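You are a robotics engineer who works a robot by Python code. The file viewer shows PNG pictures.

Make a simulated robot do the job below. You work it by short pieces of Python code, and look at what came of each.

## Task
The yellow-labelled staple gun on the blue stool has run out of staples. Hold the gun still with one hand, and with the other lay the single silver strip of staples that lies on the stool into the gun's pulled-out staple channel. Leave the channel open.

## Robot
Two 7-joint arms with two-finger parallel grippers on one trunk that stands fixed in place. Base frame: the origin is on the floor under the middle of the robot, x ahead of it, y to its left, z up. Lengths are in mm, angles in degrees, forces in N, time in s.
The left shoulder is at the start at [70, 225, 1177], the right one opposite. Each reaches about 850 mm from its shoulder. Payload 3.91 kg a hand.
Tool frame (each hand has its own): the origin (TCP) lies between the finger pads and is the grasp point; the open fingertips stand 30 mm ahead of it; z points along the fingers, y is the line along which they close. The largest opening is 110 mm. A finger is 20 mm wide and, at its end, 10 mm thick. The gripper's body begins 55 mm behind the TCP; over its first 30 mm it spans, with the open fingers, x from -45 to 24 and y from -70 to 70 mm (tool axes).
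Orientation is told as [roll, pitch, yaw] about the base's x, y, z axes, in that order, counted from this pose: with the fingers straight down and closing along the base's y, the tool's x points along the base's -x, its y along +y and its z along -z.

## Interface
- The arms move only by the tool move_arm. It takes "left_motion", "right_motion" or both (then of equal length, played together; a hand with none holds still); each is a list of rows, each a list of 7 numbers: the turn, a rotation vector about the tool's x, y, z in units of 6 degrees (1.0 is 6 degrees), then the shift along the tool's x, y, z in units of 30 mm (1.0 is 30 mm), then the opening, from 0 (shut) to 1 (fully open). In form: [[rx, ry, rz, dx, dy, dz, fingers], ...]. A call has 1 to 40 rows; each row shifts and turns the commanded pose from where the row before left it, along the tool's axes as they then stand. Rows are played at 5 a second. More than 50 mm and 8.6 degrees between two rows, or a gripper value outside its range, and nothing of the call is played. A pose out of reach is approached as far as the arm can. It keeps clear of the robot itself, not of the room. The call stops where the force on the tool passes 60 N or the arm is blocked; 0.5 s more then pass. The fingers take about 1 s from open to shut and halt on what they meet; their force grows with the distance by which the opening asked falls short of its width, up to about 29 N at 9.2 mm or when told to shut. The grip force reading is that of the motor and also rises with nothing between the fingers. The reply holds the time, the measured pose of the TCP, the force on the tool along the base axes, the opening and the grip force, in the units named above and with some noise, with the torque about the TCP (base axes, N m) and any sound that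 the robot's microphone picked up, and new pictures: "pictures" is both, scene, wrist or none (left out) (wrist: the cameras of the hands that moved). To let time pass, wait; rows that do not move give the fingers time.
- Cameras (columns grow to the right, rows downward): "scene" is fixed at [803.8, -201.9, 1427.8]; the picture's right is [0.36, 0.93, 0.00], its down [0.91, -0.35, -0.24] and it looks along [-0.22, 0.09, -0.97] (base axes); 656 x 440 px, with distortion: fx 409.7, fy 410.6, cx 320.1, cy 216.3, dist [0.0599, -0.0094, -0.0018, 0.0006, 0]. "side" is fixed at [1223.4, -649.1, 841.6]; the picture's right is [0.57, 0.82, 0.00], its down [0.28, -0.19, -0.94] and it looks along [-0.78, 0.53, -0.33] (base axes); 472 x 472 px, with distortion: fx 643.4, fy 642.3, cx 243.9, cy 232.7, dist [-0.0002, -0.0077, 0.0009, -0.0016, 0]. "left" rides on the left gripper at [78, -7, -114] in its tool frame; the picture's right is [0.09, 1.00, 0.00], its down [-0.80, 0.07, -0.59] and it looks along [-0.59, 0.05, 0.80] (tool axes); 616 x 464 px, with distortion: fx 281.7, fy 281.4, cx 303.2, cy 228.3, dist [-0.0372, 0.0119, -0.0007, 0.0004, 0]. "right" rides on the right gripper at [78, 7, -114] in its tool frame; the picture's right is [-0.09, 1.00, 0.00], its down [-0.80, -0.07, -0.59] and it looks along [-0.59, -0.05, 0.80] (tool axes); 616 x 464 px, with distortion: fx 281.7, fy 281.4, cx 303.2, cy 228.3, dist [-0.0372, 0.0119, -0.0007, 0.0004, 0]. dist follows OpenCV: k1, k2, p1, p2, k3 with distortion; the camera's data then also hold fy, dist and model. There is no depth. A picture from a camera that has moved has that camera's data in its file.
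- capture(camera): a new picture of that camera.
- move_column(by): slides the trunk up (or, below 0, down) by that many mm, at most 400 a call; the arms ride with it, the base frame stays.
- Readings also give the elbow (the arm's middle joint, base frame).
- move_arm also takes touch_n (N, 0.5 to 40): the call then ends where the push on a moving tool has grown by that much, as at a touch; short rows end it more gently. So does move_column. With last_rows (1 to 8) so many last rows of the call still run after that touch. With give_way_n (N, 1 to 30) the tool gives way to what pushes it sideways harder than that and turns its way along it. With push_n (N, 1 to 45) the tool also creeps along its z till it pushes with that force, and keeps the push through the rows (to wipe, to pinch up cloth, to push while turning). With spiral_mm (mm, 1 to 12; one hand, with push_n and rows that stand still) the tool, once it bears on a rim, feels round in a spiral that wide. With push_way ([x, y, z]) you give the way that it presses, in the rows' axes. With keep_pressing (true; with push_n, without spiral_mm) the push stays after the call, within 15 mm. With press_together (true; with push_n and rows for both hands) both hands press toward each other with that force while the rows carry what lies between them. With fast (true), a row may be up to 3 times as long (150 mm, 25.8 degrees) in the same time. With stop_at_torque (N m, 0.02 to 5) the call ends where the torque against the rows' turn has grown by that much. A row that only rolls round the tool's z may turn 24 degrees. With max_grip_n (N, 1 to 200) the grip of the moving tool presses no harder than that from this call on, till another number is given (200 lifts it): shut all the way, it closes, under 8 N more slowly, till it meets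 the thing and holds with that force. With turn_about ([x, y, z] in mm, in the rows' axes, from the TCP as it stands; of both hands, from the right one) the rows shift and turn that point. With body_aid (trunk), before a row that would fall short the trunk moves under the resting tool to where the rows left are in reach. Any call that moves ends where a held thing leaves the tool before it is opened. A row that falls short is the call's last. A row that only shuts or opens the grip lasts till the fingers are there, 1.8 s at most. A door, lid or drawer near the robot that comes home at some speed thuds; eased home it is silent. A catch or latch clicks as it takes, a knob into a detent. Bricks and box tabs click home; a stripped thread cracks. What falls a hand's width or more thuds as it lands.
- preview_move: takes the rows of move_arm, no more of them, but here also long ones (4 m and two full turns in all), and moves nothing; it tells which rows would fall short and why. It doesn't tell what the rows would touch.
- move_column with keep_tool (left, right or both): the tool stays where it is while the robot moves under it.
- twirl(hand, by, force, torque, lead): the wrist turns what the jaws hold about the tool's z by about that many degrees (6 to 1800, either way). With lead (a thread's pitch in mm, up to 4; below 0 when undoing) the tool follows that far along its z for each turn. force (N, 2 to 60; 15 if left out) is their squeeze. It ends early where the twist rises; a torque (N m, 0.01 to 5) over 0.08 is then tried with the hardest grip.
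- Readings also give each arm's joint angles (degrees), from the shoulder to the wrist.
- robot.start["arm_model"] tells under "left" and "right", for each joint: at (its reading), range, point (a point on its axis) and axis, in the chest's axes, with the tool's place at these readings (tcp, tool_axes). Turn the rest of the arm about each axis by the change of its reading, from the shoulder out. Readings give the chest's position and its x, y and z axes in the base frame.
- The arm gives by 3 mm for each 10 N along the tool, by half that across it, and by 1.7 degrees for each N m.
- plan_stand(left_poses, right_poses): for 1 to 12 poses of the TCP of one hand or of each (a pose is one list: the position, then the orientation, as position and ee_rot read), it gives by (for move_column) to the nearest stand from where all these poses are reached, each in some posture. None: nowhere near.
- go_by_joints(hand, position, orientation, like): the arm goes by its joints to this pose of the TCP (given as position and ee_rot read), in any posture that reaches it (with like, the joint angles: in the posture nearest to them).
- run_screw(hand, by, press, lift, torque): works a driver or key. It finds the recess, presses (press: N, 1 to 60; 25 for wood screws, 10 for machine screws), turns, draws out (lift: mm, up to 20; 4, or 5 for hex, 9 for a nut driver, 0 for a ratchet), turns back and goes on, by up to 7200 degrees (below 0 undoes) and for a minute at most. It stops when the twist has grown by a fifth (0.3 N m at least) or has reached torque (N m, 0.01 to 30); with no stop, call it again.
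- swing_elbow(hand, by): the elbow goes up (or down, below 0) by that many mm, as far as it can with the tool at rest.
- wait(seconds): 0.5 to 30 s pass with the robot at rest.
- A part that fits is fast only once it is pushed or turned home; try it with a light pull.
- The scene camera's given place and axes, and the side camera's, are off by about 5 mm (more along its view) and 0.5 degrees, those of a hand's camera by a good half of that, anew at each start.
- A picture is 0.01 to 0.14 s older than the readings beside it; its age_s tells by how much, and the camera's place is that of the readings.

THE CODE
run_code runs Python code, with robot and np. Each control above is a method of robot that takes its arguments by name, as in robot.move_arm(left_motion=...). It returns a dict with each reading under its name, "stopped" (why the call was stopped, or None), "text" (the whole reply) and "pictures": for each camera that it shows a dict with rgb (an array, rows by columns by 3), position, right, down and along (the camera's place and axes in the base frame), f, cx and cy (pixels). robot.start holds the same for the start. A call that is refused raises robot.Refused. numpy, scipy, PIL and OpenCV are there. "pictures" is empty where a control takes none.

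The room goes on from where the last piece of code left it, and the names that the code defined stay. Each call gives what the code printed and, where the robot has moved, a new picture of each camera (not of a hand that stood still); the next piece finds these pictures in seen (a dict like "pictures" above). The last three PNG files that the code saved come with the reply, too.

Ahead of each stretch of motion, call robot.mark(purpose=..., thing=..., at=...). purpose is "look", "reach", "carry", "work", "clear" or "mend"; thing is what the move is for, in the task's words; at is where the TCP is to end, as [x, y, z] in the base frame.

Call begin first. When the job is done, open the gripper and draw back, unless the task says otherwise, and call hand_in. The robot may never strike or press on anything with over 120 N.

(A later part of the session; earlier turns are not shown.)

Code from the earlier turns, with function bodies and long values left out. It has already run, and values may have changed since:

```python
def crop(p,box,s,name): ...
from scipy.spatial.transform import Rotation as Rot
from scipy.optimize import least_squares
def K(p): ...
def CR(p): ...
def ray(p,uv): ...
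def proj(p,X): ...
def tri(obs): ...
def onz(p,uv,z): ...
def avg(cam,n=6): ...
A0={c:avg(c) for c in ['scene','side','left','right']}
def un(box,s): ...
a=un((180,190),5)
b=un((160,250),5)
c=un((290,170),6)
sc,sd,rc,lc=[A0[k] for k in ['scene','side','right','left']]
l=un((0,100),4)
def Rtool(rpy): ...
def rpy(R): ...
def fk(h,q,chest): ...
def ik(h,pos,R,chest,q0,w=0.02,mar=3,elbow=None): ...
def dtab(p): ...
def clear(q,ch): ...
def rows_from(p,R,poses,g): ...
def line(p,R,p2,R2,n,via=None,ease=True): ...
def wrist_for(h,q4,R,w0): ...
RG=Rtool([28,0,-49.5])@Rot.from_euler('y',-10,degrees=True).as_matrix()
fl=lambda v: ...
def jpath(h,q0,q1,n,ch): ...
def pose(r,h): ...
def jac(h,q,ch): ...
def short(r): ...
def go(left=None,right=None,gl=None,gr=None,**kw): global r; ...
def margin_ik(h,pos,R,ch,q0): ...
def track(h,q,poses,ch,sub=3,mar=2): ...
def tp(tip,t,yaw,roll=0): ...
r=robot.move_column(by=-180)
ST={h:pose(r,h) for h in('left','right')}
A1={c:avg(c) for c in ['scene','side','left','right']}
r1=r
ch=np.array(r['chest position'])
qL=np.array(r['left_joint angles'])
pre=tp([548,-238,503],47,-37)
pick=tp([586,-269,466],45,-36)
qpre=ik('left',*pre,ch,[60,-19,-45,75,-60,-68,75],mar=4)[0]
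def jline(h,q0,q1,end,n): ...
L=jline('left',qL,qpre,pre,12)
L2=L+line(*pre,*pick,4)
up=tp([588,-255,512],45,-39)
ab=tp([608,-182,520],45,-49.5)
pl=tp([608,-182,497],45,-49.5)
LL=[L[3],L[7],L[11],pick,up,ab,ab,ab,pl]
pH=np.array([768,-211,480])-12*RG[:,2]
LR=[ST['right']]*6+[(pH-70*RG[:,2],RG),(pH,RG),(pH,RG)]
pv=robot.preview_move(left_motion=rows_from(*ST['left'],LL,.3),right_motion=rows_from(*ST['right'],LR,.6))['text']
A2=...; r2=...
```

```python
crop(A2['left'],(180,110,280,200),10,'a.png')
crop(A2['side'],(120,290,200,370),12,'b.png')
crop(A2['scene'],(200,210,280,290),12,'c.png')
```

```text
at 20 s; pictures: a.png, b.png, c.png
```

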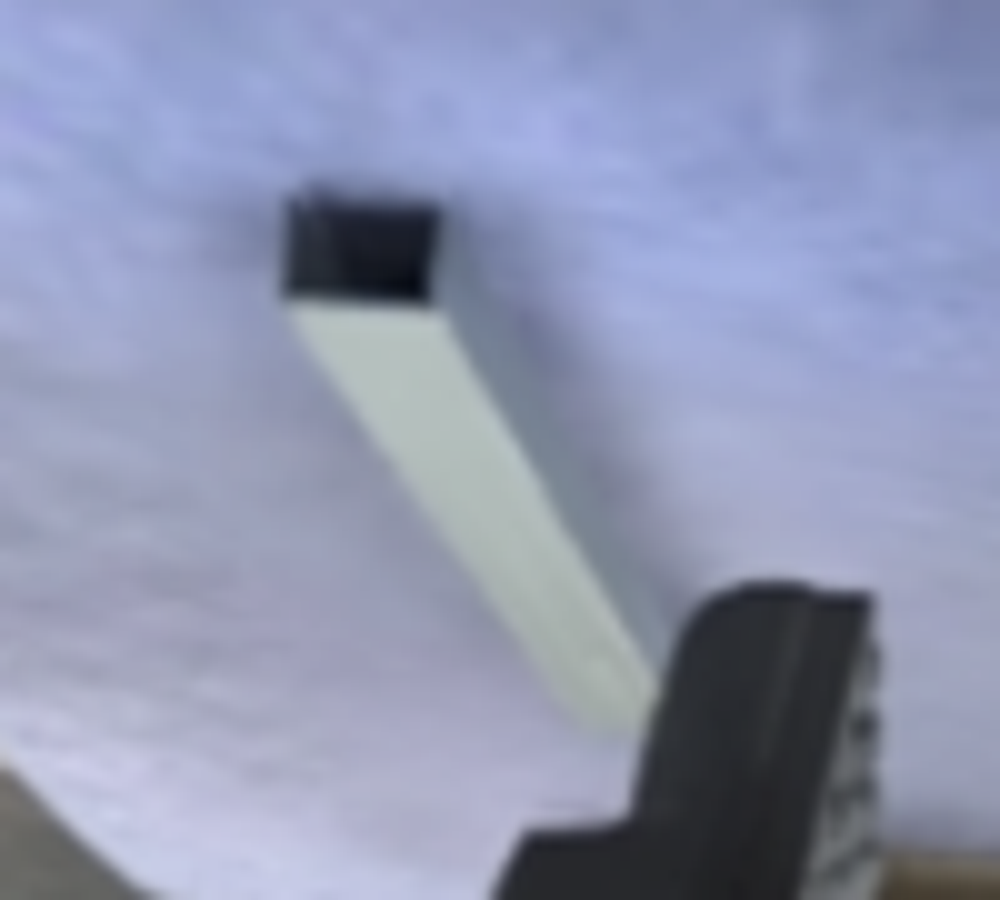

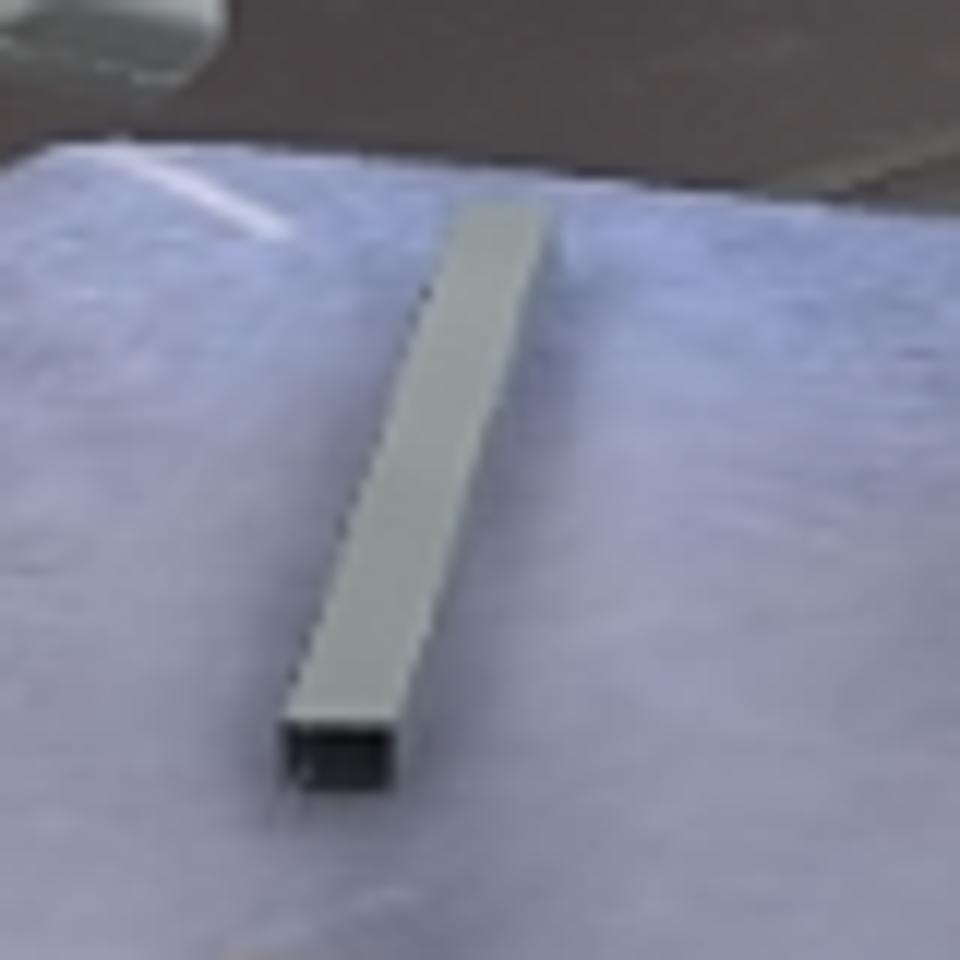

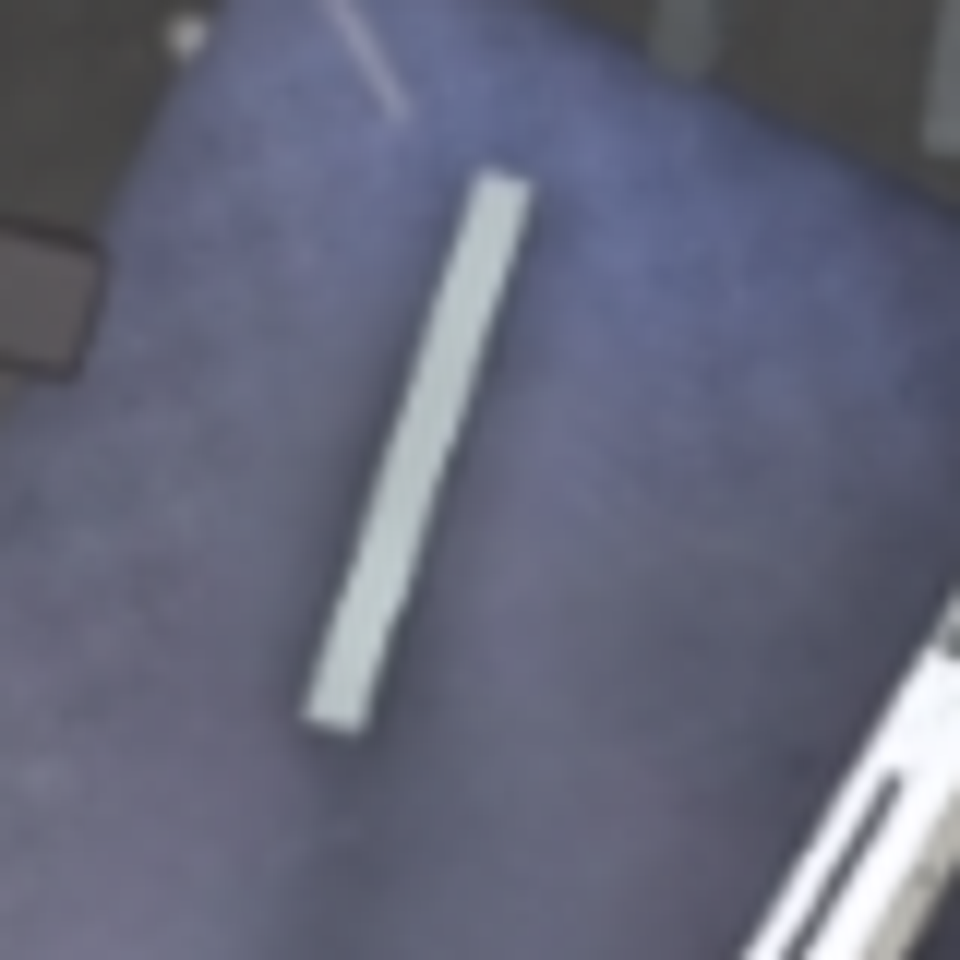

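```python
def adj(p,d):
    q=dict(p);C=CR(p);C2=Rot.from_rotvec(np.radians(d[3:])).as_matrix().T@C
    q['position']=np.array(p['position'])+C.T@d[:3];q['right'],q['down'],q['along']=C2;return q
A0['left']['n']='left';A0['right']['n']='right'
for A in(A0,A1,A2):
    for k in A:A[k]['n']=k
l1=un((220,60),3);l2=un((180,110),10);l2b=un((220,0),3);s2=un((120,290),12);c2=un((200,210),12);s2b=un((150,220),6);s1b=un((150,200),6)
OBS={k:list(v) for k,v in pts_0.items()} if 'pts_0' in globals() else {}
OBS={'o near':[(sc,a(438,171)),(sd,b(240,260)),(rc,c(455,208)),(lc,l(508,371)),(A1['left'],l1(361,281))],
'o far':[(sc,a(369,400)),(sd,b(201,465)),(rc,c(219,480)),(lc,l(422,530))],
'near':[(sc,c2(506,174)),(sd,s2(503,203)),(A2['left'],l2(362,305))],
'far':[(sc,c2(332,727)),(sd,s2(340,722)),(A2['left'],l2(630,740))],
'mag end L':[(sc,a(488,371)),(sd,b(440,323))],
'mag end R':[(sc,a(533,393)),(sd,b(530,336))],
'mag front L':[(sc,a(320,660)),(sd,b(240,650))],
'mag front R':[(sc,a(367,685)),(sd,b(358,664))],
'ch end L':[(sc,a(642,102)),(sd,b(568,108)),(A2['left'],l2b(840,440))],
'ch end R':[(sc,a(677,122)),(sd,b(628,112))],
'box':[(sc,a(306,630)),(sd,b(197,636)),(lc,l(342,684))],
'hf':[(sc,a(607,672)),(sd,b(853,562))],'hr':[(sc,a(708,485)),(sd,b(908,345))],
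'trig':[(sc,a(542,628)),(sd,b(688,572))],
'fit':[(sc,a(768,380)),(A1['left'],l1(772,359)),(A2['left'],l2b(843,593))],
}
def T(r,h,x): p,R=pose(r,h);return p+R@np.array(x,float)
sb=un((270,0),10)
KN=[(sd,s2b(246,324),T(r2,'left',[0,-27,30])),(sd,s2b(492,328),T(r2,'left',[0,27,30])),
(sd,s1b(303,153),T(r1,'left',[0,-27,30])),(sd,s1b(497,172),T(r1,'left',[0,27,30])),
(sd,sb(537,690),T(robot.start,'left',[0,60,30])),
(sc,c2(680,72),T(r2,'left',[-4,-27,30])),(sc,c2(945,150),T(r2,'left',[-4,27,30]))]
def bundle():
    names=list(OBS);X0=[tri(OBS[k])[0] for k in names];cams=['scene','side','left','right']
    sg=np.array([[4,4,7,.4,.4,.4]]*2+[[2,2,2.5,.25,.25,.25]]*2)
    def f(x):
        D=dict(zip(cams,x[:24].reshape(4,6)));X=x[25:].reshape(-1,3);e=[(x[:24].reshape(4,6)/sg).ravel(),[(x[24]-8.5)/1.5]]
        for k,Xi in zip(names,X):
            for p,uv in OBS[k]:e.append((proj(adj(p,D[p['n']]),Xi)[0]-uv)/(.5 if p['n'] in('scene','side') else .8))
        for p,uv,Xi in KN:e.append((proj(adj(p,D[p['n']]),Xi)[0]-uv)/.8)
        for uv,y in((l2(874,593),-21.95),(l2b(383,527),21.95)):
            e.append((proj(adj(LT,D['left']),[x[24],y,30])[0]-uv)/.5)
        return np.concatenate(e)
    s=least_squares(f,np.r_[np.zeros(24),8.5,np.ravel(X0)],loss='soft_l1')
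    print('rms',np.sqrt(np.mean(s.fun**2)),'max',np.abs(s.fun).max(),'halfw',s.x[24]);print(s.x[:24].reshape(4,6))
    return dict(zip(cams,s.x[:24].reshape(4,6))),dict(zip(names,s.x[25:].reshape(-1,3)))
ms=[]
for i in range(12):
    q=robot.capture(camera='left');pp=q['pictures']['left']
    if 'left_position' in q:
        p,R=pose(q,'left');ms.append(np.r_[R.T@(pp['position']-p),(CR(pp)@R).ravel()])
print(len(ms),q['text'][:300])
if not ms:
    for rr_,A in((robot.start,A0),(r1,A1),(r2,A2)):
        p,R=pose(rr_,'left');pp=A['left'];ms.append(np.r_[R.T@(pp['position']-p),(CR(pp)@R).ravel()])
with np.printoptions(precision=4): print(np.array(ms)[:4])
m=np.mean(ms,0);LT=dict(lc);LT['position']=m[:3];LT['right'],LT['down'],LT['along']=m[3:].reshape(3,3)
D,X=bundle()
for k in X:print(k,X[k])
d=X['far']-X['near'];print(np.linalg.norm(d),np.degrees(np.arctan2(d[1],d[0])))
```

```text
0 taken
[[  79.999    -8.1011 -113.9749    0.0876    0.9961    0.0012   -0.8002    0.071    -0.5956   -0.5933    0.0512    0.8034]
 [  76.5361   -6.7007 -113.9687    0.0908    0.9959   -0.0025   -0.8027    0.0717   -0.592    -0.5894    0.0557    0.8059]
 [  78.6489   -5.9516 -114.9198    0.0873    0.9962   -0.       -0.8015    0.0702   -0.5939   -0.5917    0.0519    0.8045]]
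rms 0.5445611762003241 max 3.0968372719073614 halfw 10.137456497447818
[[-0.87  0.41  3.9  -0.1  -0.22  0.03]
 [-2.    0.17  0.81 -0.01  0.22  0.16]
 [-1.42  0.38 -0.02 -0.18 -0.13 -0.18]
 [ 0.95  0.31 -0.36 -0.05  0.13 -0.01]]
o near [ 553.39 -245.62  466.07]
o far [ 644.16 -312.21  467.09]
near [ 533.52 -303.55  467.42]
far [ 623.95 -369.6   467.29]
mag end L [ 656.9  -253.44  492.57]
mag end R [ 673.04 -238.5   491.46]
mag front L [ 748.64 -365.84  491.11]
mag front R [ 766.35 -349.71  491.29]
ch end L [ 562.77 -143.35  488.77]
ch end R [ 577.16 -132.91  489.89]
box [ 734.31 -367.6   487.56]
hf [ 799.13 -249.77  495.93]
hr [ 740.17 -179.93  500.07]
trig [ 771.35 -270.33  486.97]
fit [ 704.   -138.81  480.56]
111.9732657571949 -36.14292942333111
at 20 s; pictures: none, as the robot has not moved
```

```python
qL=np.array(r2['left_joint angles']);ds=(X['far']-X['near']);ds[2]=0;ds/=np.linalg.norm(ds)
for s in (30,40,50):
  for t in (42,45,48,52):
    tip=X['near']+ds*s;tip[2]=467
    pk=tp(tip,t,-36.1);up=tp(tip+[0,8,40],t,-37)
    L=line(*ST['left'],*tp(tip+[0,0,15],t,-36.1),5)+[pk,tp(tip+[0,0,15],t,-36.1),up]
    q,e=ik('left',*pk,ch,qL,mar=2)
    print(s,t,q.round(0),round(e,1),fk('left',q,ch)[2][3].round(0),robot.preview_move(left_motion=rows_from(*ST['left'],L,.3))['text'][:400])
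```

```text
30 42 [ 81. -21. -77.  55. -55. -37. 109.] 10.7 [340. 100. 641.] left hand would fall short: row 4, 5 (row 4: the arm would meet the robot's body; short by 14.0 mm and 1.0 degrees; no clear posture reaches the last pose from here; it does with the tool turned by [-9.0, 7.0, -10.0] degrees about the base axes; with body_aid the robot looks for a place from which the rows are in reach)
30 45 [ 79. -21. -75.  56. -52. -42. 105.] 4.5 [338. 100. 628.] left hand would fall short: row 4, 5 (row 4: the arm would meet the robot's body; short by 4.0 mm and 0.0 degrees; the last pose is in reach with the trunk moved by 100.0 mm; with body_aid the robot looks for a place from which the rows are in reach)
30 48 [ 71. -20. -69.  59. -47. -51.  94.] 0.0 [332. 103. 594.] every row is in reach
30 52 [ 71. -18. -74.  63. -41. -50.  94.] 0.0 [337. 117. 591.] every row is in reach
40 42 [ 81. -21. -77.  54. -52. -37. 106.] 15.3 [340. 100. 637.] left hand would fall short: row 4, 5 (row 4: the arm would meet the robot's body; short by 19.0 mm and 1.0 degrees; no clear posture reaches the last pose from here; it does with the tool turned by [-9.0, 7.0, -10.0] degrees about the base axes; with body_aid the robot looks for a place from which the rows are in reach)
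40 45 [ 78. -21. -75.  55. -50. -41. 103.] 9.0 [338. 100. 626.] left hand would fall short: row 4, 5 (row 4: the arm would meet the robot's body; short by 9.0 mm and 0.0 degrees; no clear posture reaches the last pose from here; it does with the tool turned by [-8.0, 6.0, -11.0] degrees about the base axes; with body_aid the robot looks for a place from which the rows are in reach)
40 48 [ 76. -21. -74.  56. -47. -45.  99.] 2.7 [336. 100. 614.] left hand would fall short: row 5 (row 5: the arm would meet the robot's body; short by 13.0 mm and 0.0 degrees; the last pose is in reach with the trunk moved by 50.0 mm; with body_aid the robot looks for a place from which the rows are in reach)
40 52 [ 72. -19. -74.  60. -40. -49.  93.] 0.0 [335. 109. 596.] every row is in reach
50 42 [ 80. -21. -76.  53. -50. -36. 103.] 20.0 [339. 100. 634.] left hand would fall short: row 4, 5 (row 4: the arm would meet the robot's body; short by 24.0 mm and 1.0 degrees; no clear posture reaches the last pose from here; it does with the tool turned by [-9.0, 7.0, -10.0] degrees about the base axes; with body_aid the robot looks for a place from which the rows are in reach)
50 45 [ 78. -21. -75.  54. -47. -40. 100.] 13.7 [338. 100. 624.] left hand would fall short: row 4, 5 (row 4: the arm would meet the robot's body; short by 15.0 mm and 0.0 degrees; no clear posture reaches the last pose from here; it does with the tool turned by [-8.0, 6.0, -11.0] degrees about the base axes; with body_aid the robot looks for a place from which the rows are in reach)
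50 48 [ 76. -21. -74.  55. -44. -43.  97.] 7.4 [336. 100. 614.] left hand would fall short: row 4, 5 (row 4: the arm would meet the robot's body; short by 4.0 mm and 0.0 degrees; no clear posture reaches the last pose from here; it does with the tool turned by [-8.0, 6.0, -11.0] degrees about the base axes; with body_aid the robot looks for a place from which the rows are in reach)
50 52 [ 73. -21. -74.  56. -39. -47.  92.] 0.0 [333. 101. 600.] left hand would fall short: row 5 (row 5: the arm would meet the robot's body; short by 5.0 mm and 0.0 degrees; another posture of the arm reaches the last pose; with body_aid the robot looks for a place from which the rows are in reach)
at 20 s; pictures: scene, side
```

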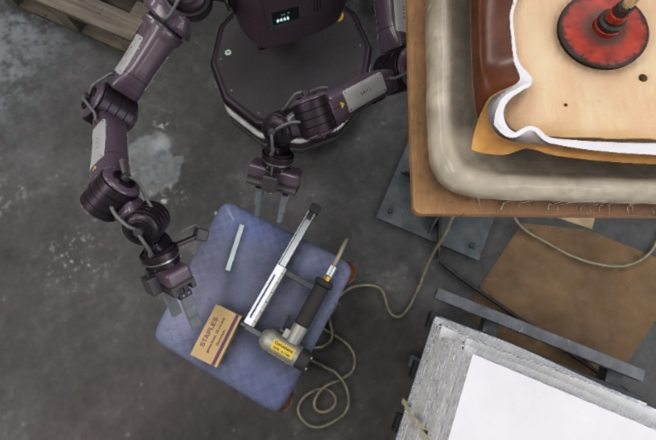

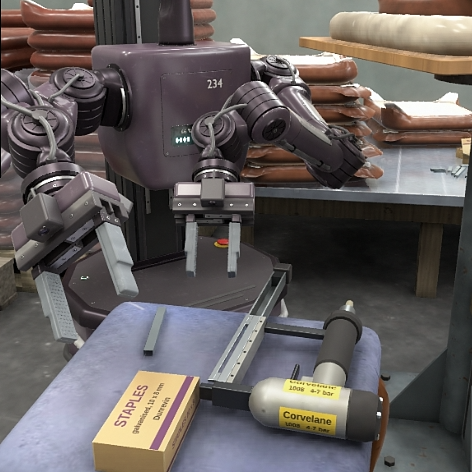

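```python
TL=52;tip=X['near']+ds*35;tip[2]=480
hov=tp(tip,TL,-36.1)
L=line(*ST['left'],*hov,8,via=(ST['left'][0]+hov[0])/2+[0,-15,10])
chk=L+[tp(tip+[0,0,-8],TL,-36.1),tp(tip+[0,0,-16],TL,-36.1),tp(tip,TL,-36.1),tp(tip+[5,25,25],TL,-38)]
pv=robot.preview_move(left_motion=rows_from(*ST['left'],chk,.3))['text'];print(pv)
if pv=='every row is in reach':
    robot.mark(purpose='reach',thing='strip of staples',at=fl(hov[0]))
    go(left=L,gl=0.27)
    A3={c:avg(c) for c in ['scene','side','left']};r3=r
    crop(A3['left'],(230,90,380,230),7,'a.png')
    crop(A3['side'],(110,270,210,370),10,'b.png')
    crop(A3['scene'],(195,195,285,285),10,'c.png')
```

```text
every row is in reach
t 22.3 stopped None
left position=[544.3, -310.6, 498.0] ee_rot=[0.2, -52.0, -36.2] ft_force=[0.2, 0.5, -0.1] finger_gap=29.6 grasp_force=0.0 joint angles=[70.7, -18.3, -70.2, 63.1, -41.6, -52.0, 91.4] elbow=[337.3, 112.6, 591.4]
right position=[686.4, -454.7, 588.3] ee_rot=[47.3, -30.4, -71.9] ft_force=[-0.4, -0.5, 0.5] finger_gap=71.2 grasp_force=0.1 joint angles=[57.0, 57.6, -25.1, 79.9, -61.8, -33.8, 136.0] elbow=[220.3, -473.7, 598.9]
chest position: [2.3, -2.3, 677.0]
at 22 s; pictures: scene, left, side, a.png, b.png, c.png
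```

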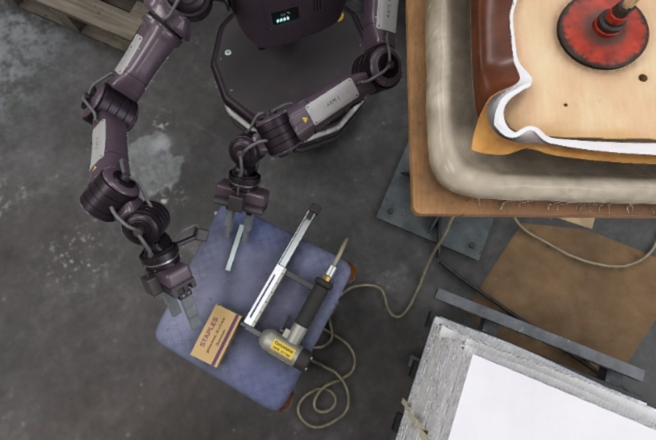

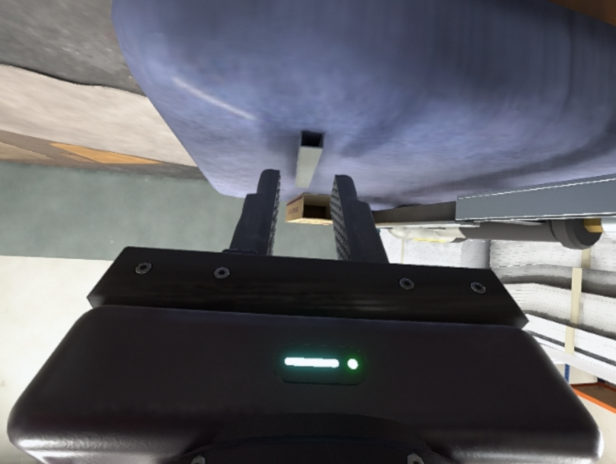

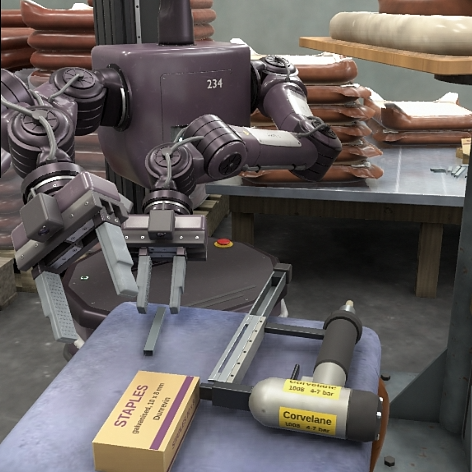

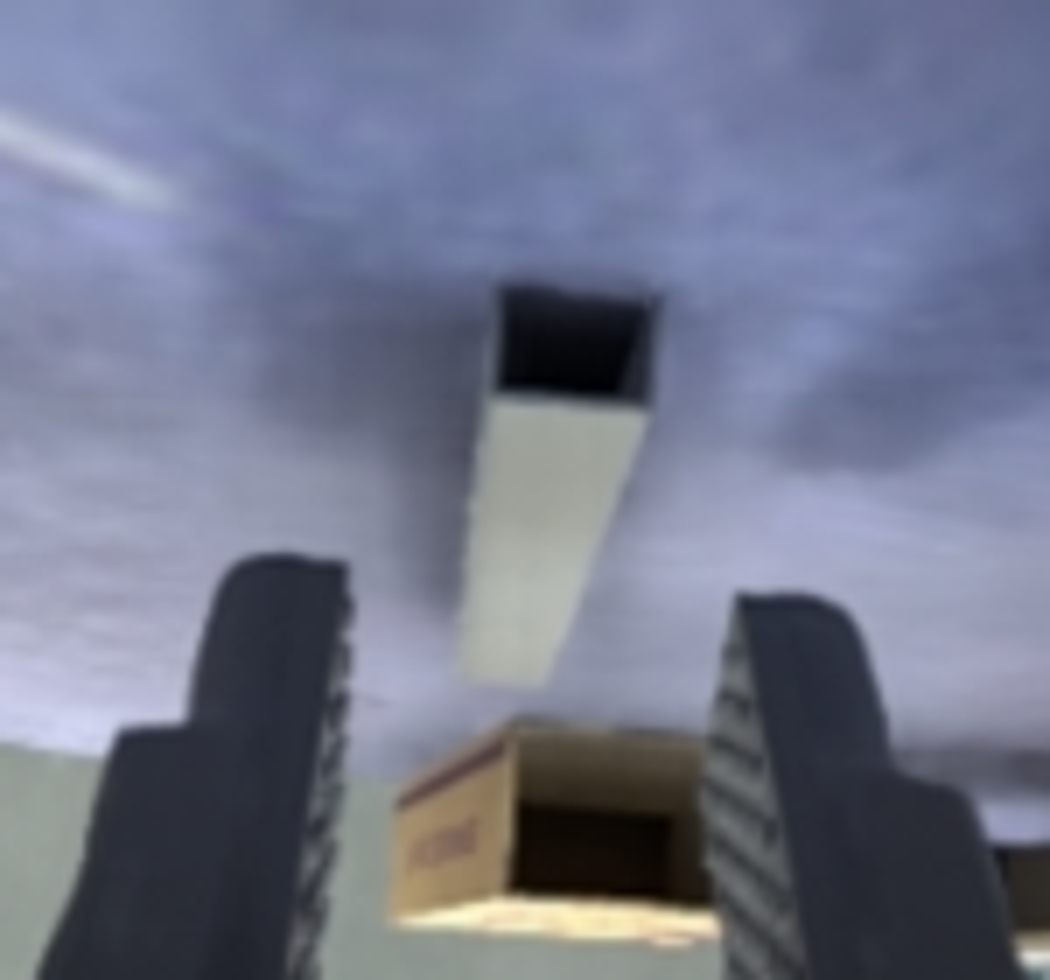

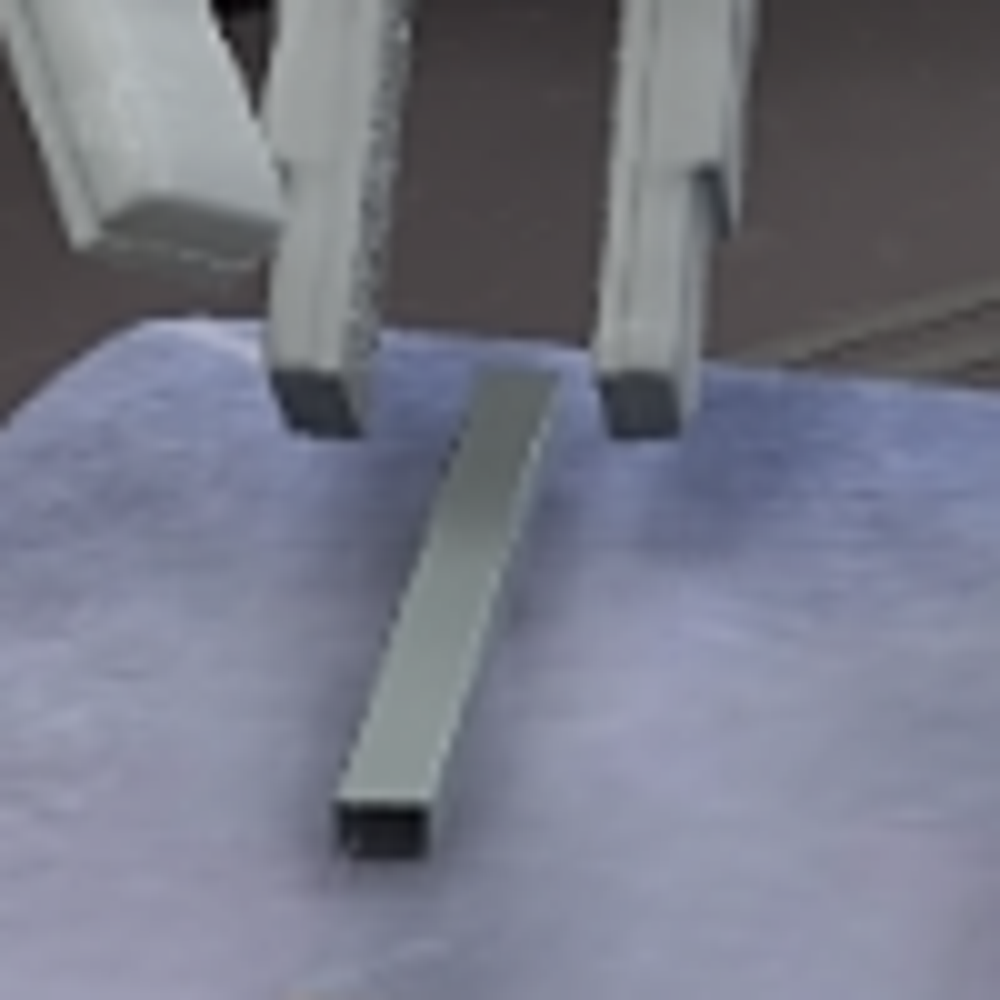

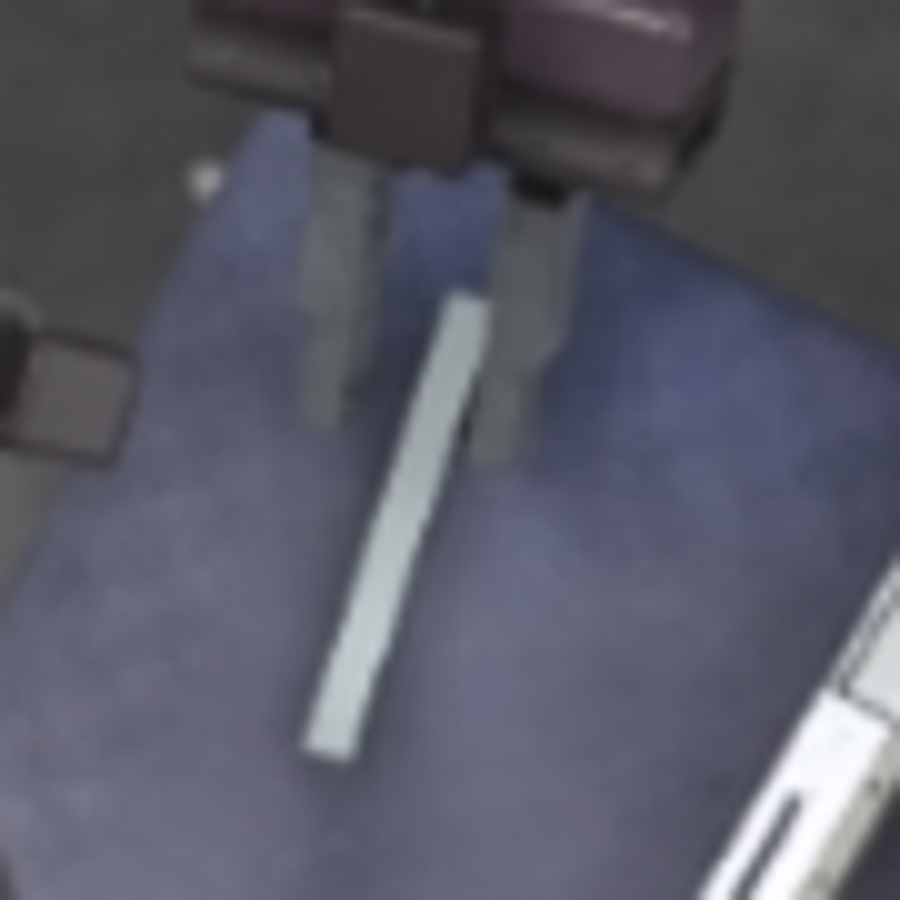

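```python
for k in A3:A3[k]['n']=k
l3=un((230,90),7);s3=un((110,270),10);c3=un((195,195),10)
OBS['near'].append((A3['left'],l3(571,401)));OBS['far'].append((A3['left'],l3(503,686)))
KN+=[(sd,s3(324,402),T(r3,'left',[0,-19.8,30])),(sd,s3(638,403),T(r3,'left',[0,19.8,30])),
(sc,c3(322,428),T(r3,'left',[-9,-19.8,30])),(sc,c3(490,472),T(r3,'left',[-9,19.8,30]))]
LT['position']=np.array([78.2,-6.85,-114.2]);LT['right']=np.array([.0872,.9962,0]);LT['down']=np.array([-.8015,.0701,-.5939]);LT['along']=np.array([-.5916,.0518,.8046])
D,X=bundle()
for k in('near','far','mag end L','mag end R','ch end L','ch end R'):print(k,X[k])
p,R=pose(r3,'left')
for k in('near','far'):print(k,R.T@(X[k]-p))
print('corner',T(r3,'left',[10,0,30]),'cam',A3['left']['position'],T(r3,'left',LT['position']))
cl3=adj(A3['left'],D['left'])
def onplane(p,uv,P0,n):
    o,d=ray(p,uv);return o+d*((P0-o)@n)/(d@n)
E=[onplane(cl3,l3(*uv),X['near'],ds) for uv in((488,394),(655,406),(493,283),(660,296))]
print(np.array(E),np.linalg.norm(E[0]-E[1]))
print('pad corners',[onplane(cl3,l3(*uv),T(r3,'left',[10,0,30]),ds) for uv in((349,562),(737,593))])
```

```text
rms 0.5333292326658367 max 2.7502944468035366 halfw 10.22766998381638
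[[-0.86  0.5   2.78 -0.11 -0.22 -0.06]
 [-1.26  0.78  0.2   0.02  0.18  0.11]
 [-1.24 -0.   -0.   -0.23 -0.12 -0.24]
 [ 0.9   0.45 -0.35 -0.07  0.13 -0.01]]
near [ 533.97 -303.91  467.29]
far [ 624.78 -369.7   467.21]
mag end L [ 657.47 -253.48  492.41]
mag end R [ 673.6  -238.52  491.31]
ch end L [ 562.88 -143.22  488.4 ]
ch end R [ 577.47 -132.91  489.75]
near [31.76 -0.73  9.22]
far [-37.21  -0.5   97.64]
corner [ 558.47 -320.84  471.65] cam [ 428.2 -234.3  507.6] [ 428.56 -234.88  506.67]
[[ 530.77 -308.29  467.44]
 [ 537.19 -299.5   467.25]
 [ 530.65 -308.46  460.13]
 [ 537.08 -299.65  459.98]] 10.880813174254177
pad corners [array([ 549.18, -333.56,  472.4 ]), array([ 567.53, -308.43,  472.28])]
at 22 s; pictures: none, as the robot has not moved
```

```python
p0,R0=ST['left'];tg=p0+[0,0,-11]-0.6*R0[:,1]+1.5*ds
robot.mark(purpose='reach',thing='strip of staples',at=fl(tg))
go(left=line(p0,R0,tg,R0,4),gl=0.18,touch_n=3)
A4={c:avg(c) for c in ['side','left']};r4=r
crop(A4['left'],(260,130,360,220),10,'a.png')
crop(A4['side'],(110,270,210,370),10,'b.png')
```

```text
t 23.5 stopped None
left position=[545.1, -311.5, 486.3] ee_rot=[0.2, -51.9, -36.2] ft_force=[0.3, -0.1, -0.1] finger_gap=19.6 grasp_force=0.1 joint angles=[70.1, -18.2, -71.8, 62.4, -39.6, -51.2, 90.8] elbow=[334.2, 112.4, 586.7]
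right position=[686.4, -454.7, 588.4] ee_rot=[47.3, -30.4, -71.9] ft_force=[0.6, -0.2, -0.4] finger_gap=71.2 grasp_force=0.1 joint angles=[57.0, 57.6, -25.1, 79.9, -61.8, -33.8, 136.0] elbow=[220.3, -473.7, 598.9]
chest position: [2.2, -2.2, 677.0]
at 23 s; pictures: scene, left, side, a.png, b.png
```

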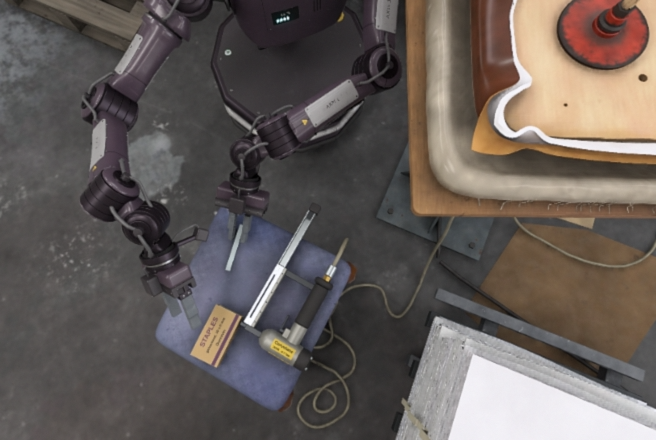

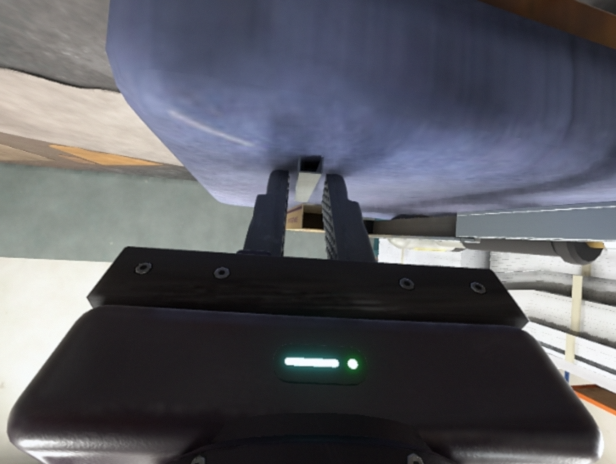

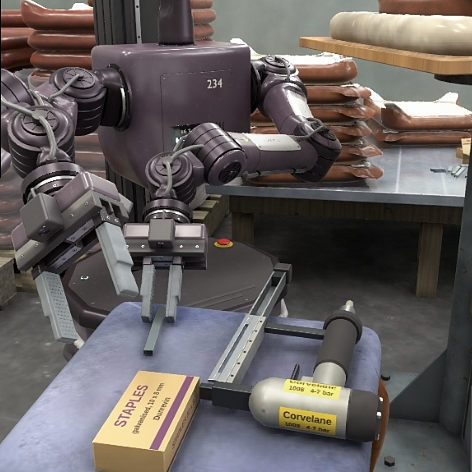

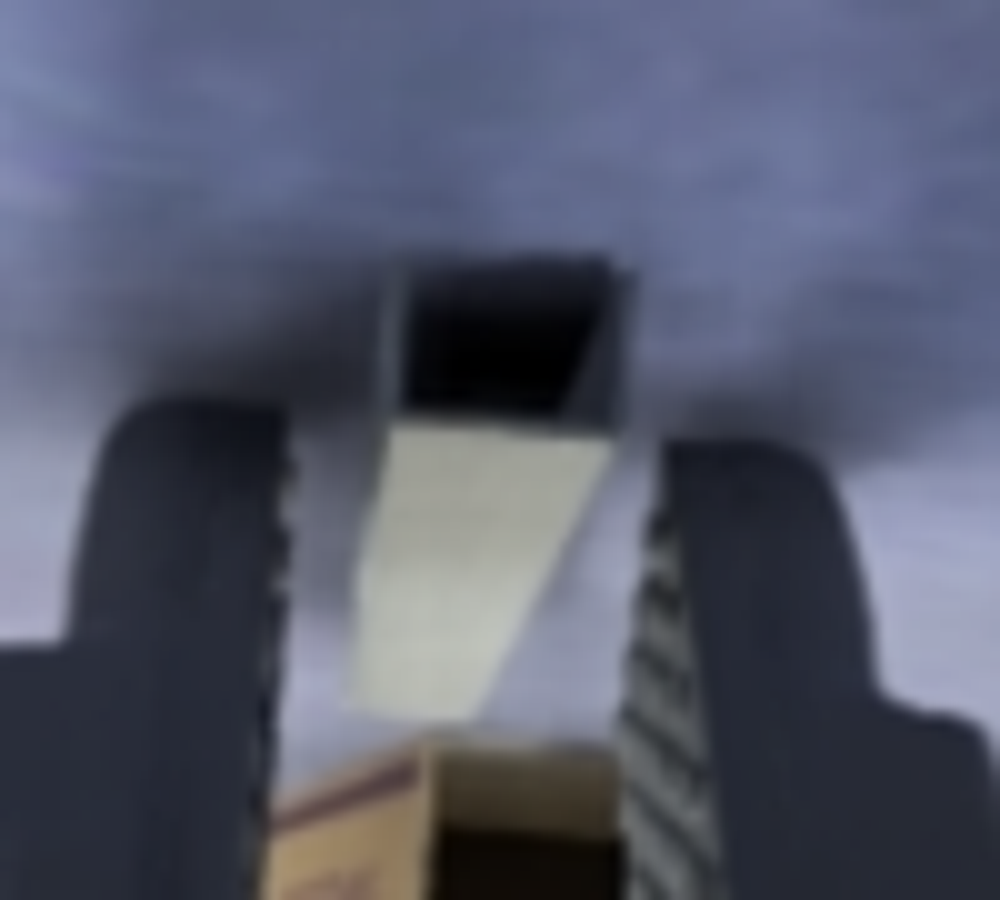

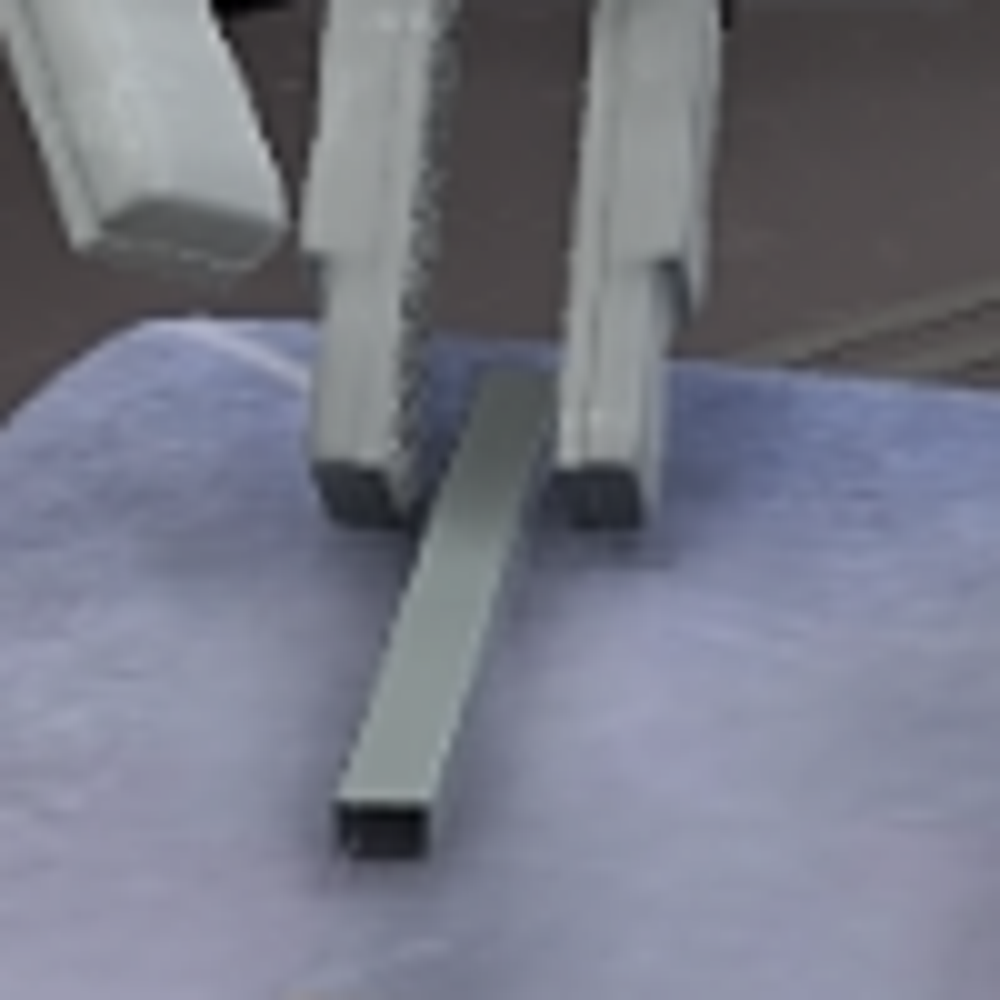

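```python
robot.mark(purpose='reach',thing='strip of staples',at=fl(ST['left'][0]))
go(left=[ST['left']],gl=0.0,max_grip_n=10)
if r['left_finger_gap']>12: go(left=[ST['left']]*2,gl=0.0)
if 6<r['left_finger_gap']<12:
    p0,R0=ST['left'];tg=p0+[8,32,50];R1=Rtool([0,-TL,-39])
    robot.mark(purpose='carry',thing='strip of staples',at=fl(tg))
    go(left=line(p0,R0,tg,R1,7,via=p0+[-2,4,35]),gl=0.0)
A5={c:avg(c) for c in ['side','left','scene']};r5=r
crop(A5['left'],(260,130,360,220),10,'a.png')
crop(A5['side'],(130,245,230,345),10,'b.png')
crop(A5['scene'],(205,195,295,285),10,'c.png')
```

```text
t 24.9 stopped None
left position=[544.9, -311.3, 486.4] ee_rot=[0.4, -52.1, -36.3] ft_force=[0.3, 0.5, 0.3] finger_gap=10.2 grasp_force=12.3 joint angles=[70.1, -18.1, -71.9, 62.7, -39.4, -51.3, 90.8] elbow=[336.9, 114.1, 589.2]
right position=[686.4, -454.7, 588.2] ee_rot=[47.3, -30.4, -71.9] ft_force=[-0.3, -0.1, 0.1] finger_gap=71.2 grasp_force=0.1 joint angles=[57.0, 57.6, -25.1, 79.9, -61.8, -33.8, 136.0] elbow=[220.3, -473.7, 598.9]
chest position: [2.3, -2.2, 676.9]
t 26.8 stopped None
left position=[553.9, -279.5, 536.7] ee_rot=[0.2, -51.8, -38.9] ft_force=[-0.3, 0.4, -0.3] finger_gap=10.2 grasp_force=12.0 joint angles=[72.3, -13.8, -63.5, 68.4, -50.7, -51.0, 92.5] elbow=[347.5, 137.0, 596.8]
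right position=[686.4, -454.8, 588.2] ee_rot=[47.3, -30.4, -71.9] ft_force=[0.2, -0.1, 0.3] finger_gap=71.2 grasp_force=0.1 joint angles=[57.0, 57.6, -25.1, 79.9, -61.8, -33.8, 136.0] elbow=[220.5, -474.4, 600.1]
chest position: [2.3, -2.2, 676.9]
at 27 s; pictures: scene, left, side, a.png, b.png, c.png
```

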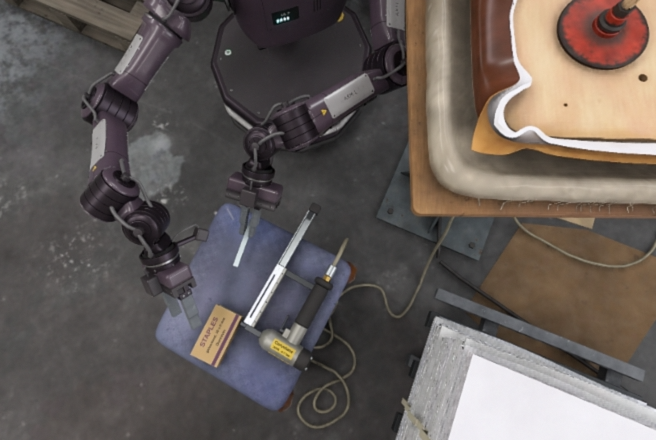

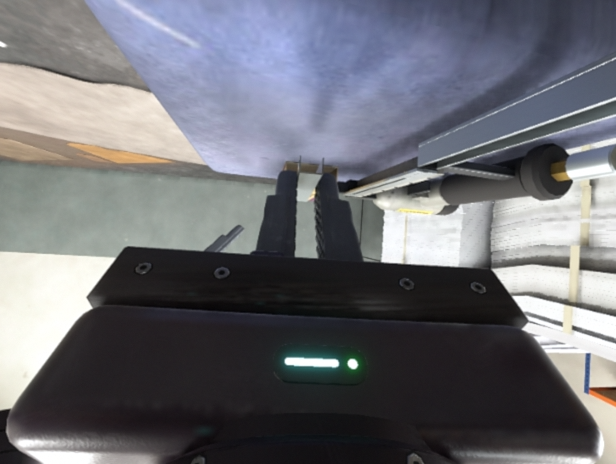

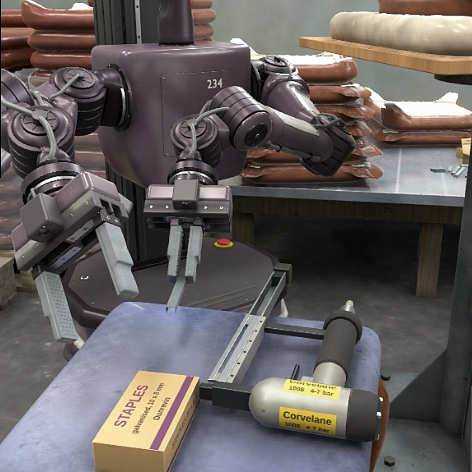

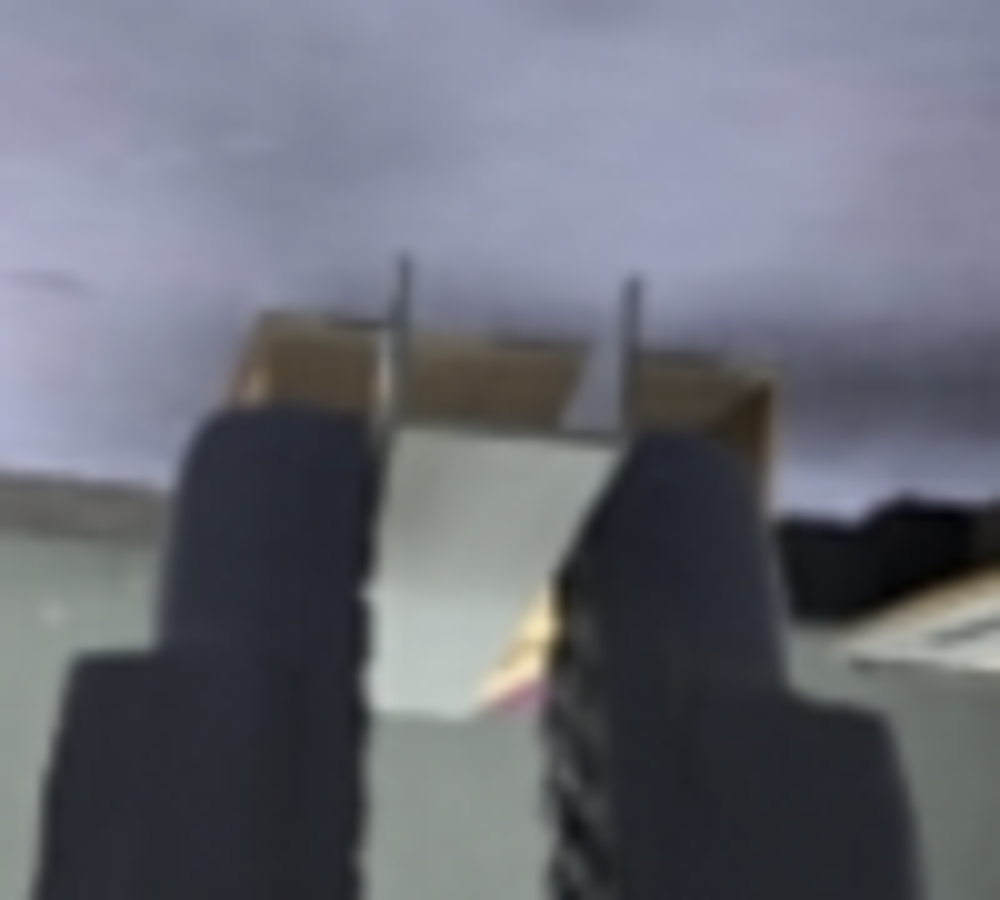

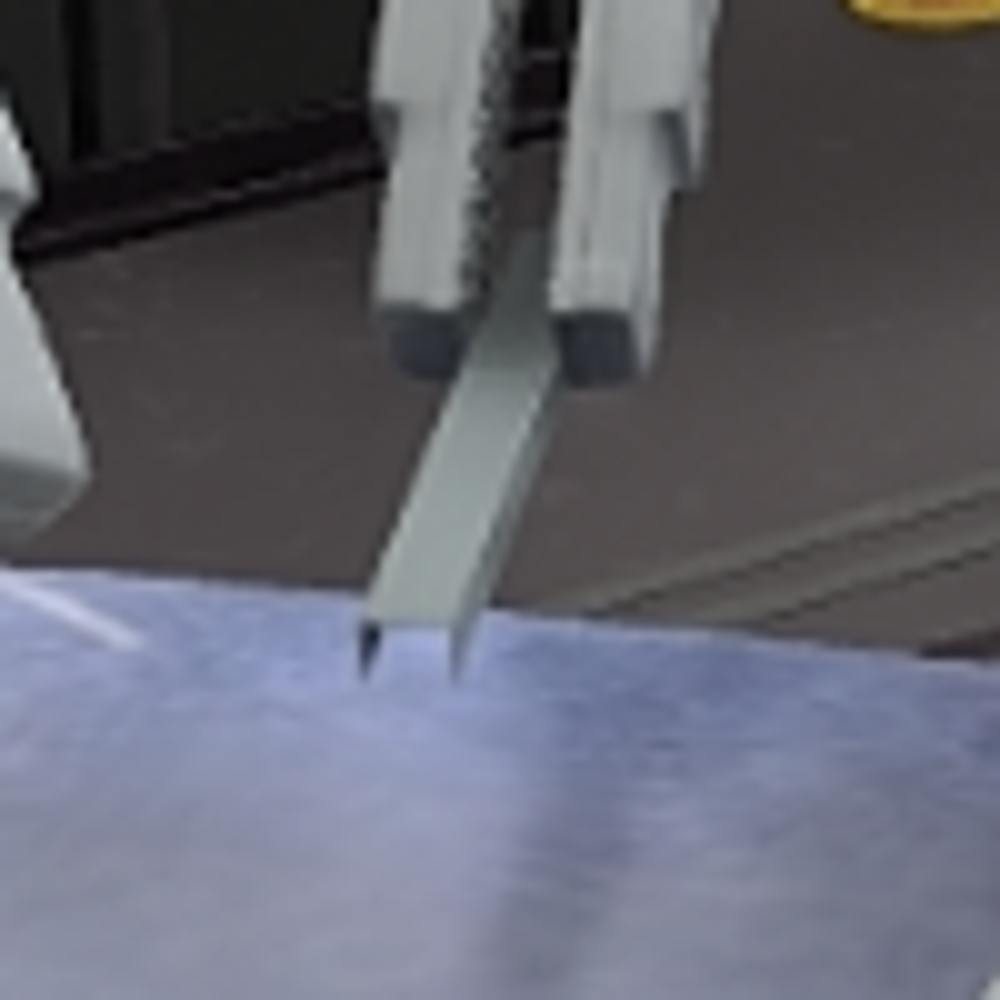

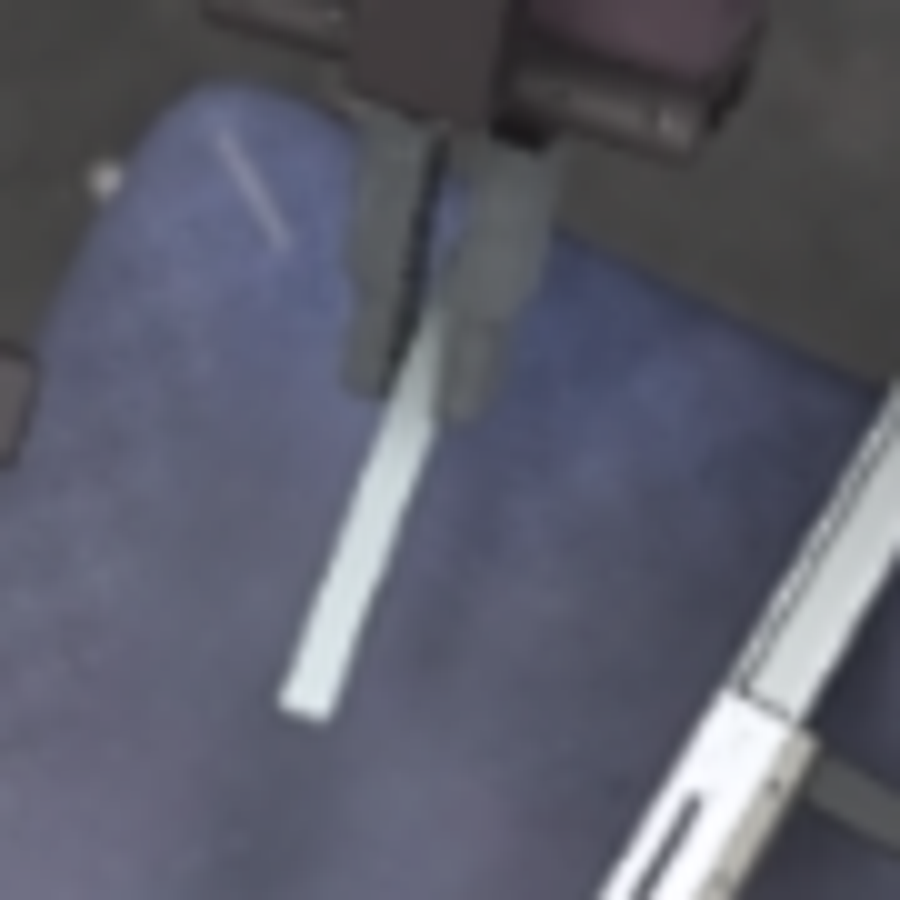

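```python
crop(A5['side'],(228,255,308,335),12,'a.png')
crop(A5['scene'],(265,195,355,335),8,'b.png')
crop(A5['left'],(340,50,616,230),4,'c.png')
print(np.abs(A5['side']['rgb'][255:450,225:400].astype(float)-sd['rgb'][255:450,225:400]).mean())
```

```text
3.48014652014652
at 27 s; pictures: a.png, b.png, c.png
```

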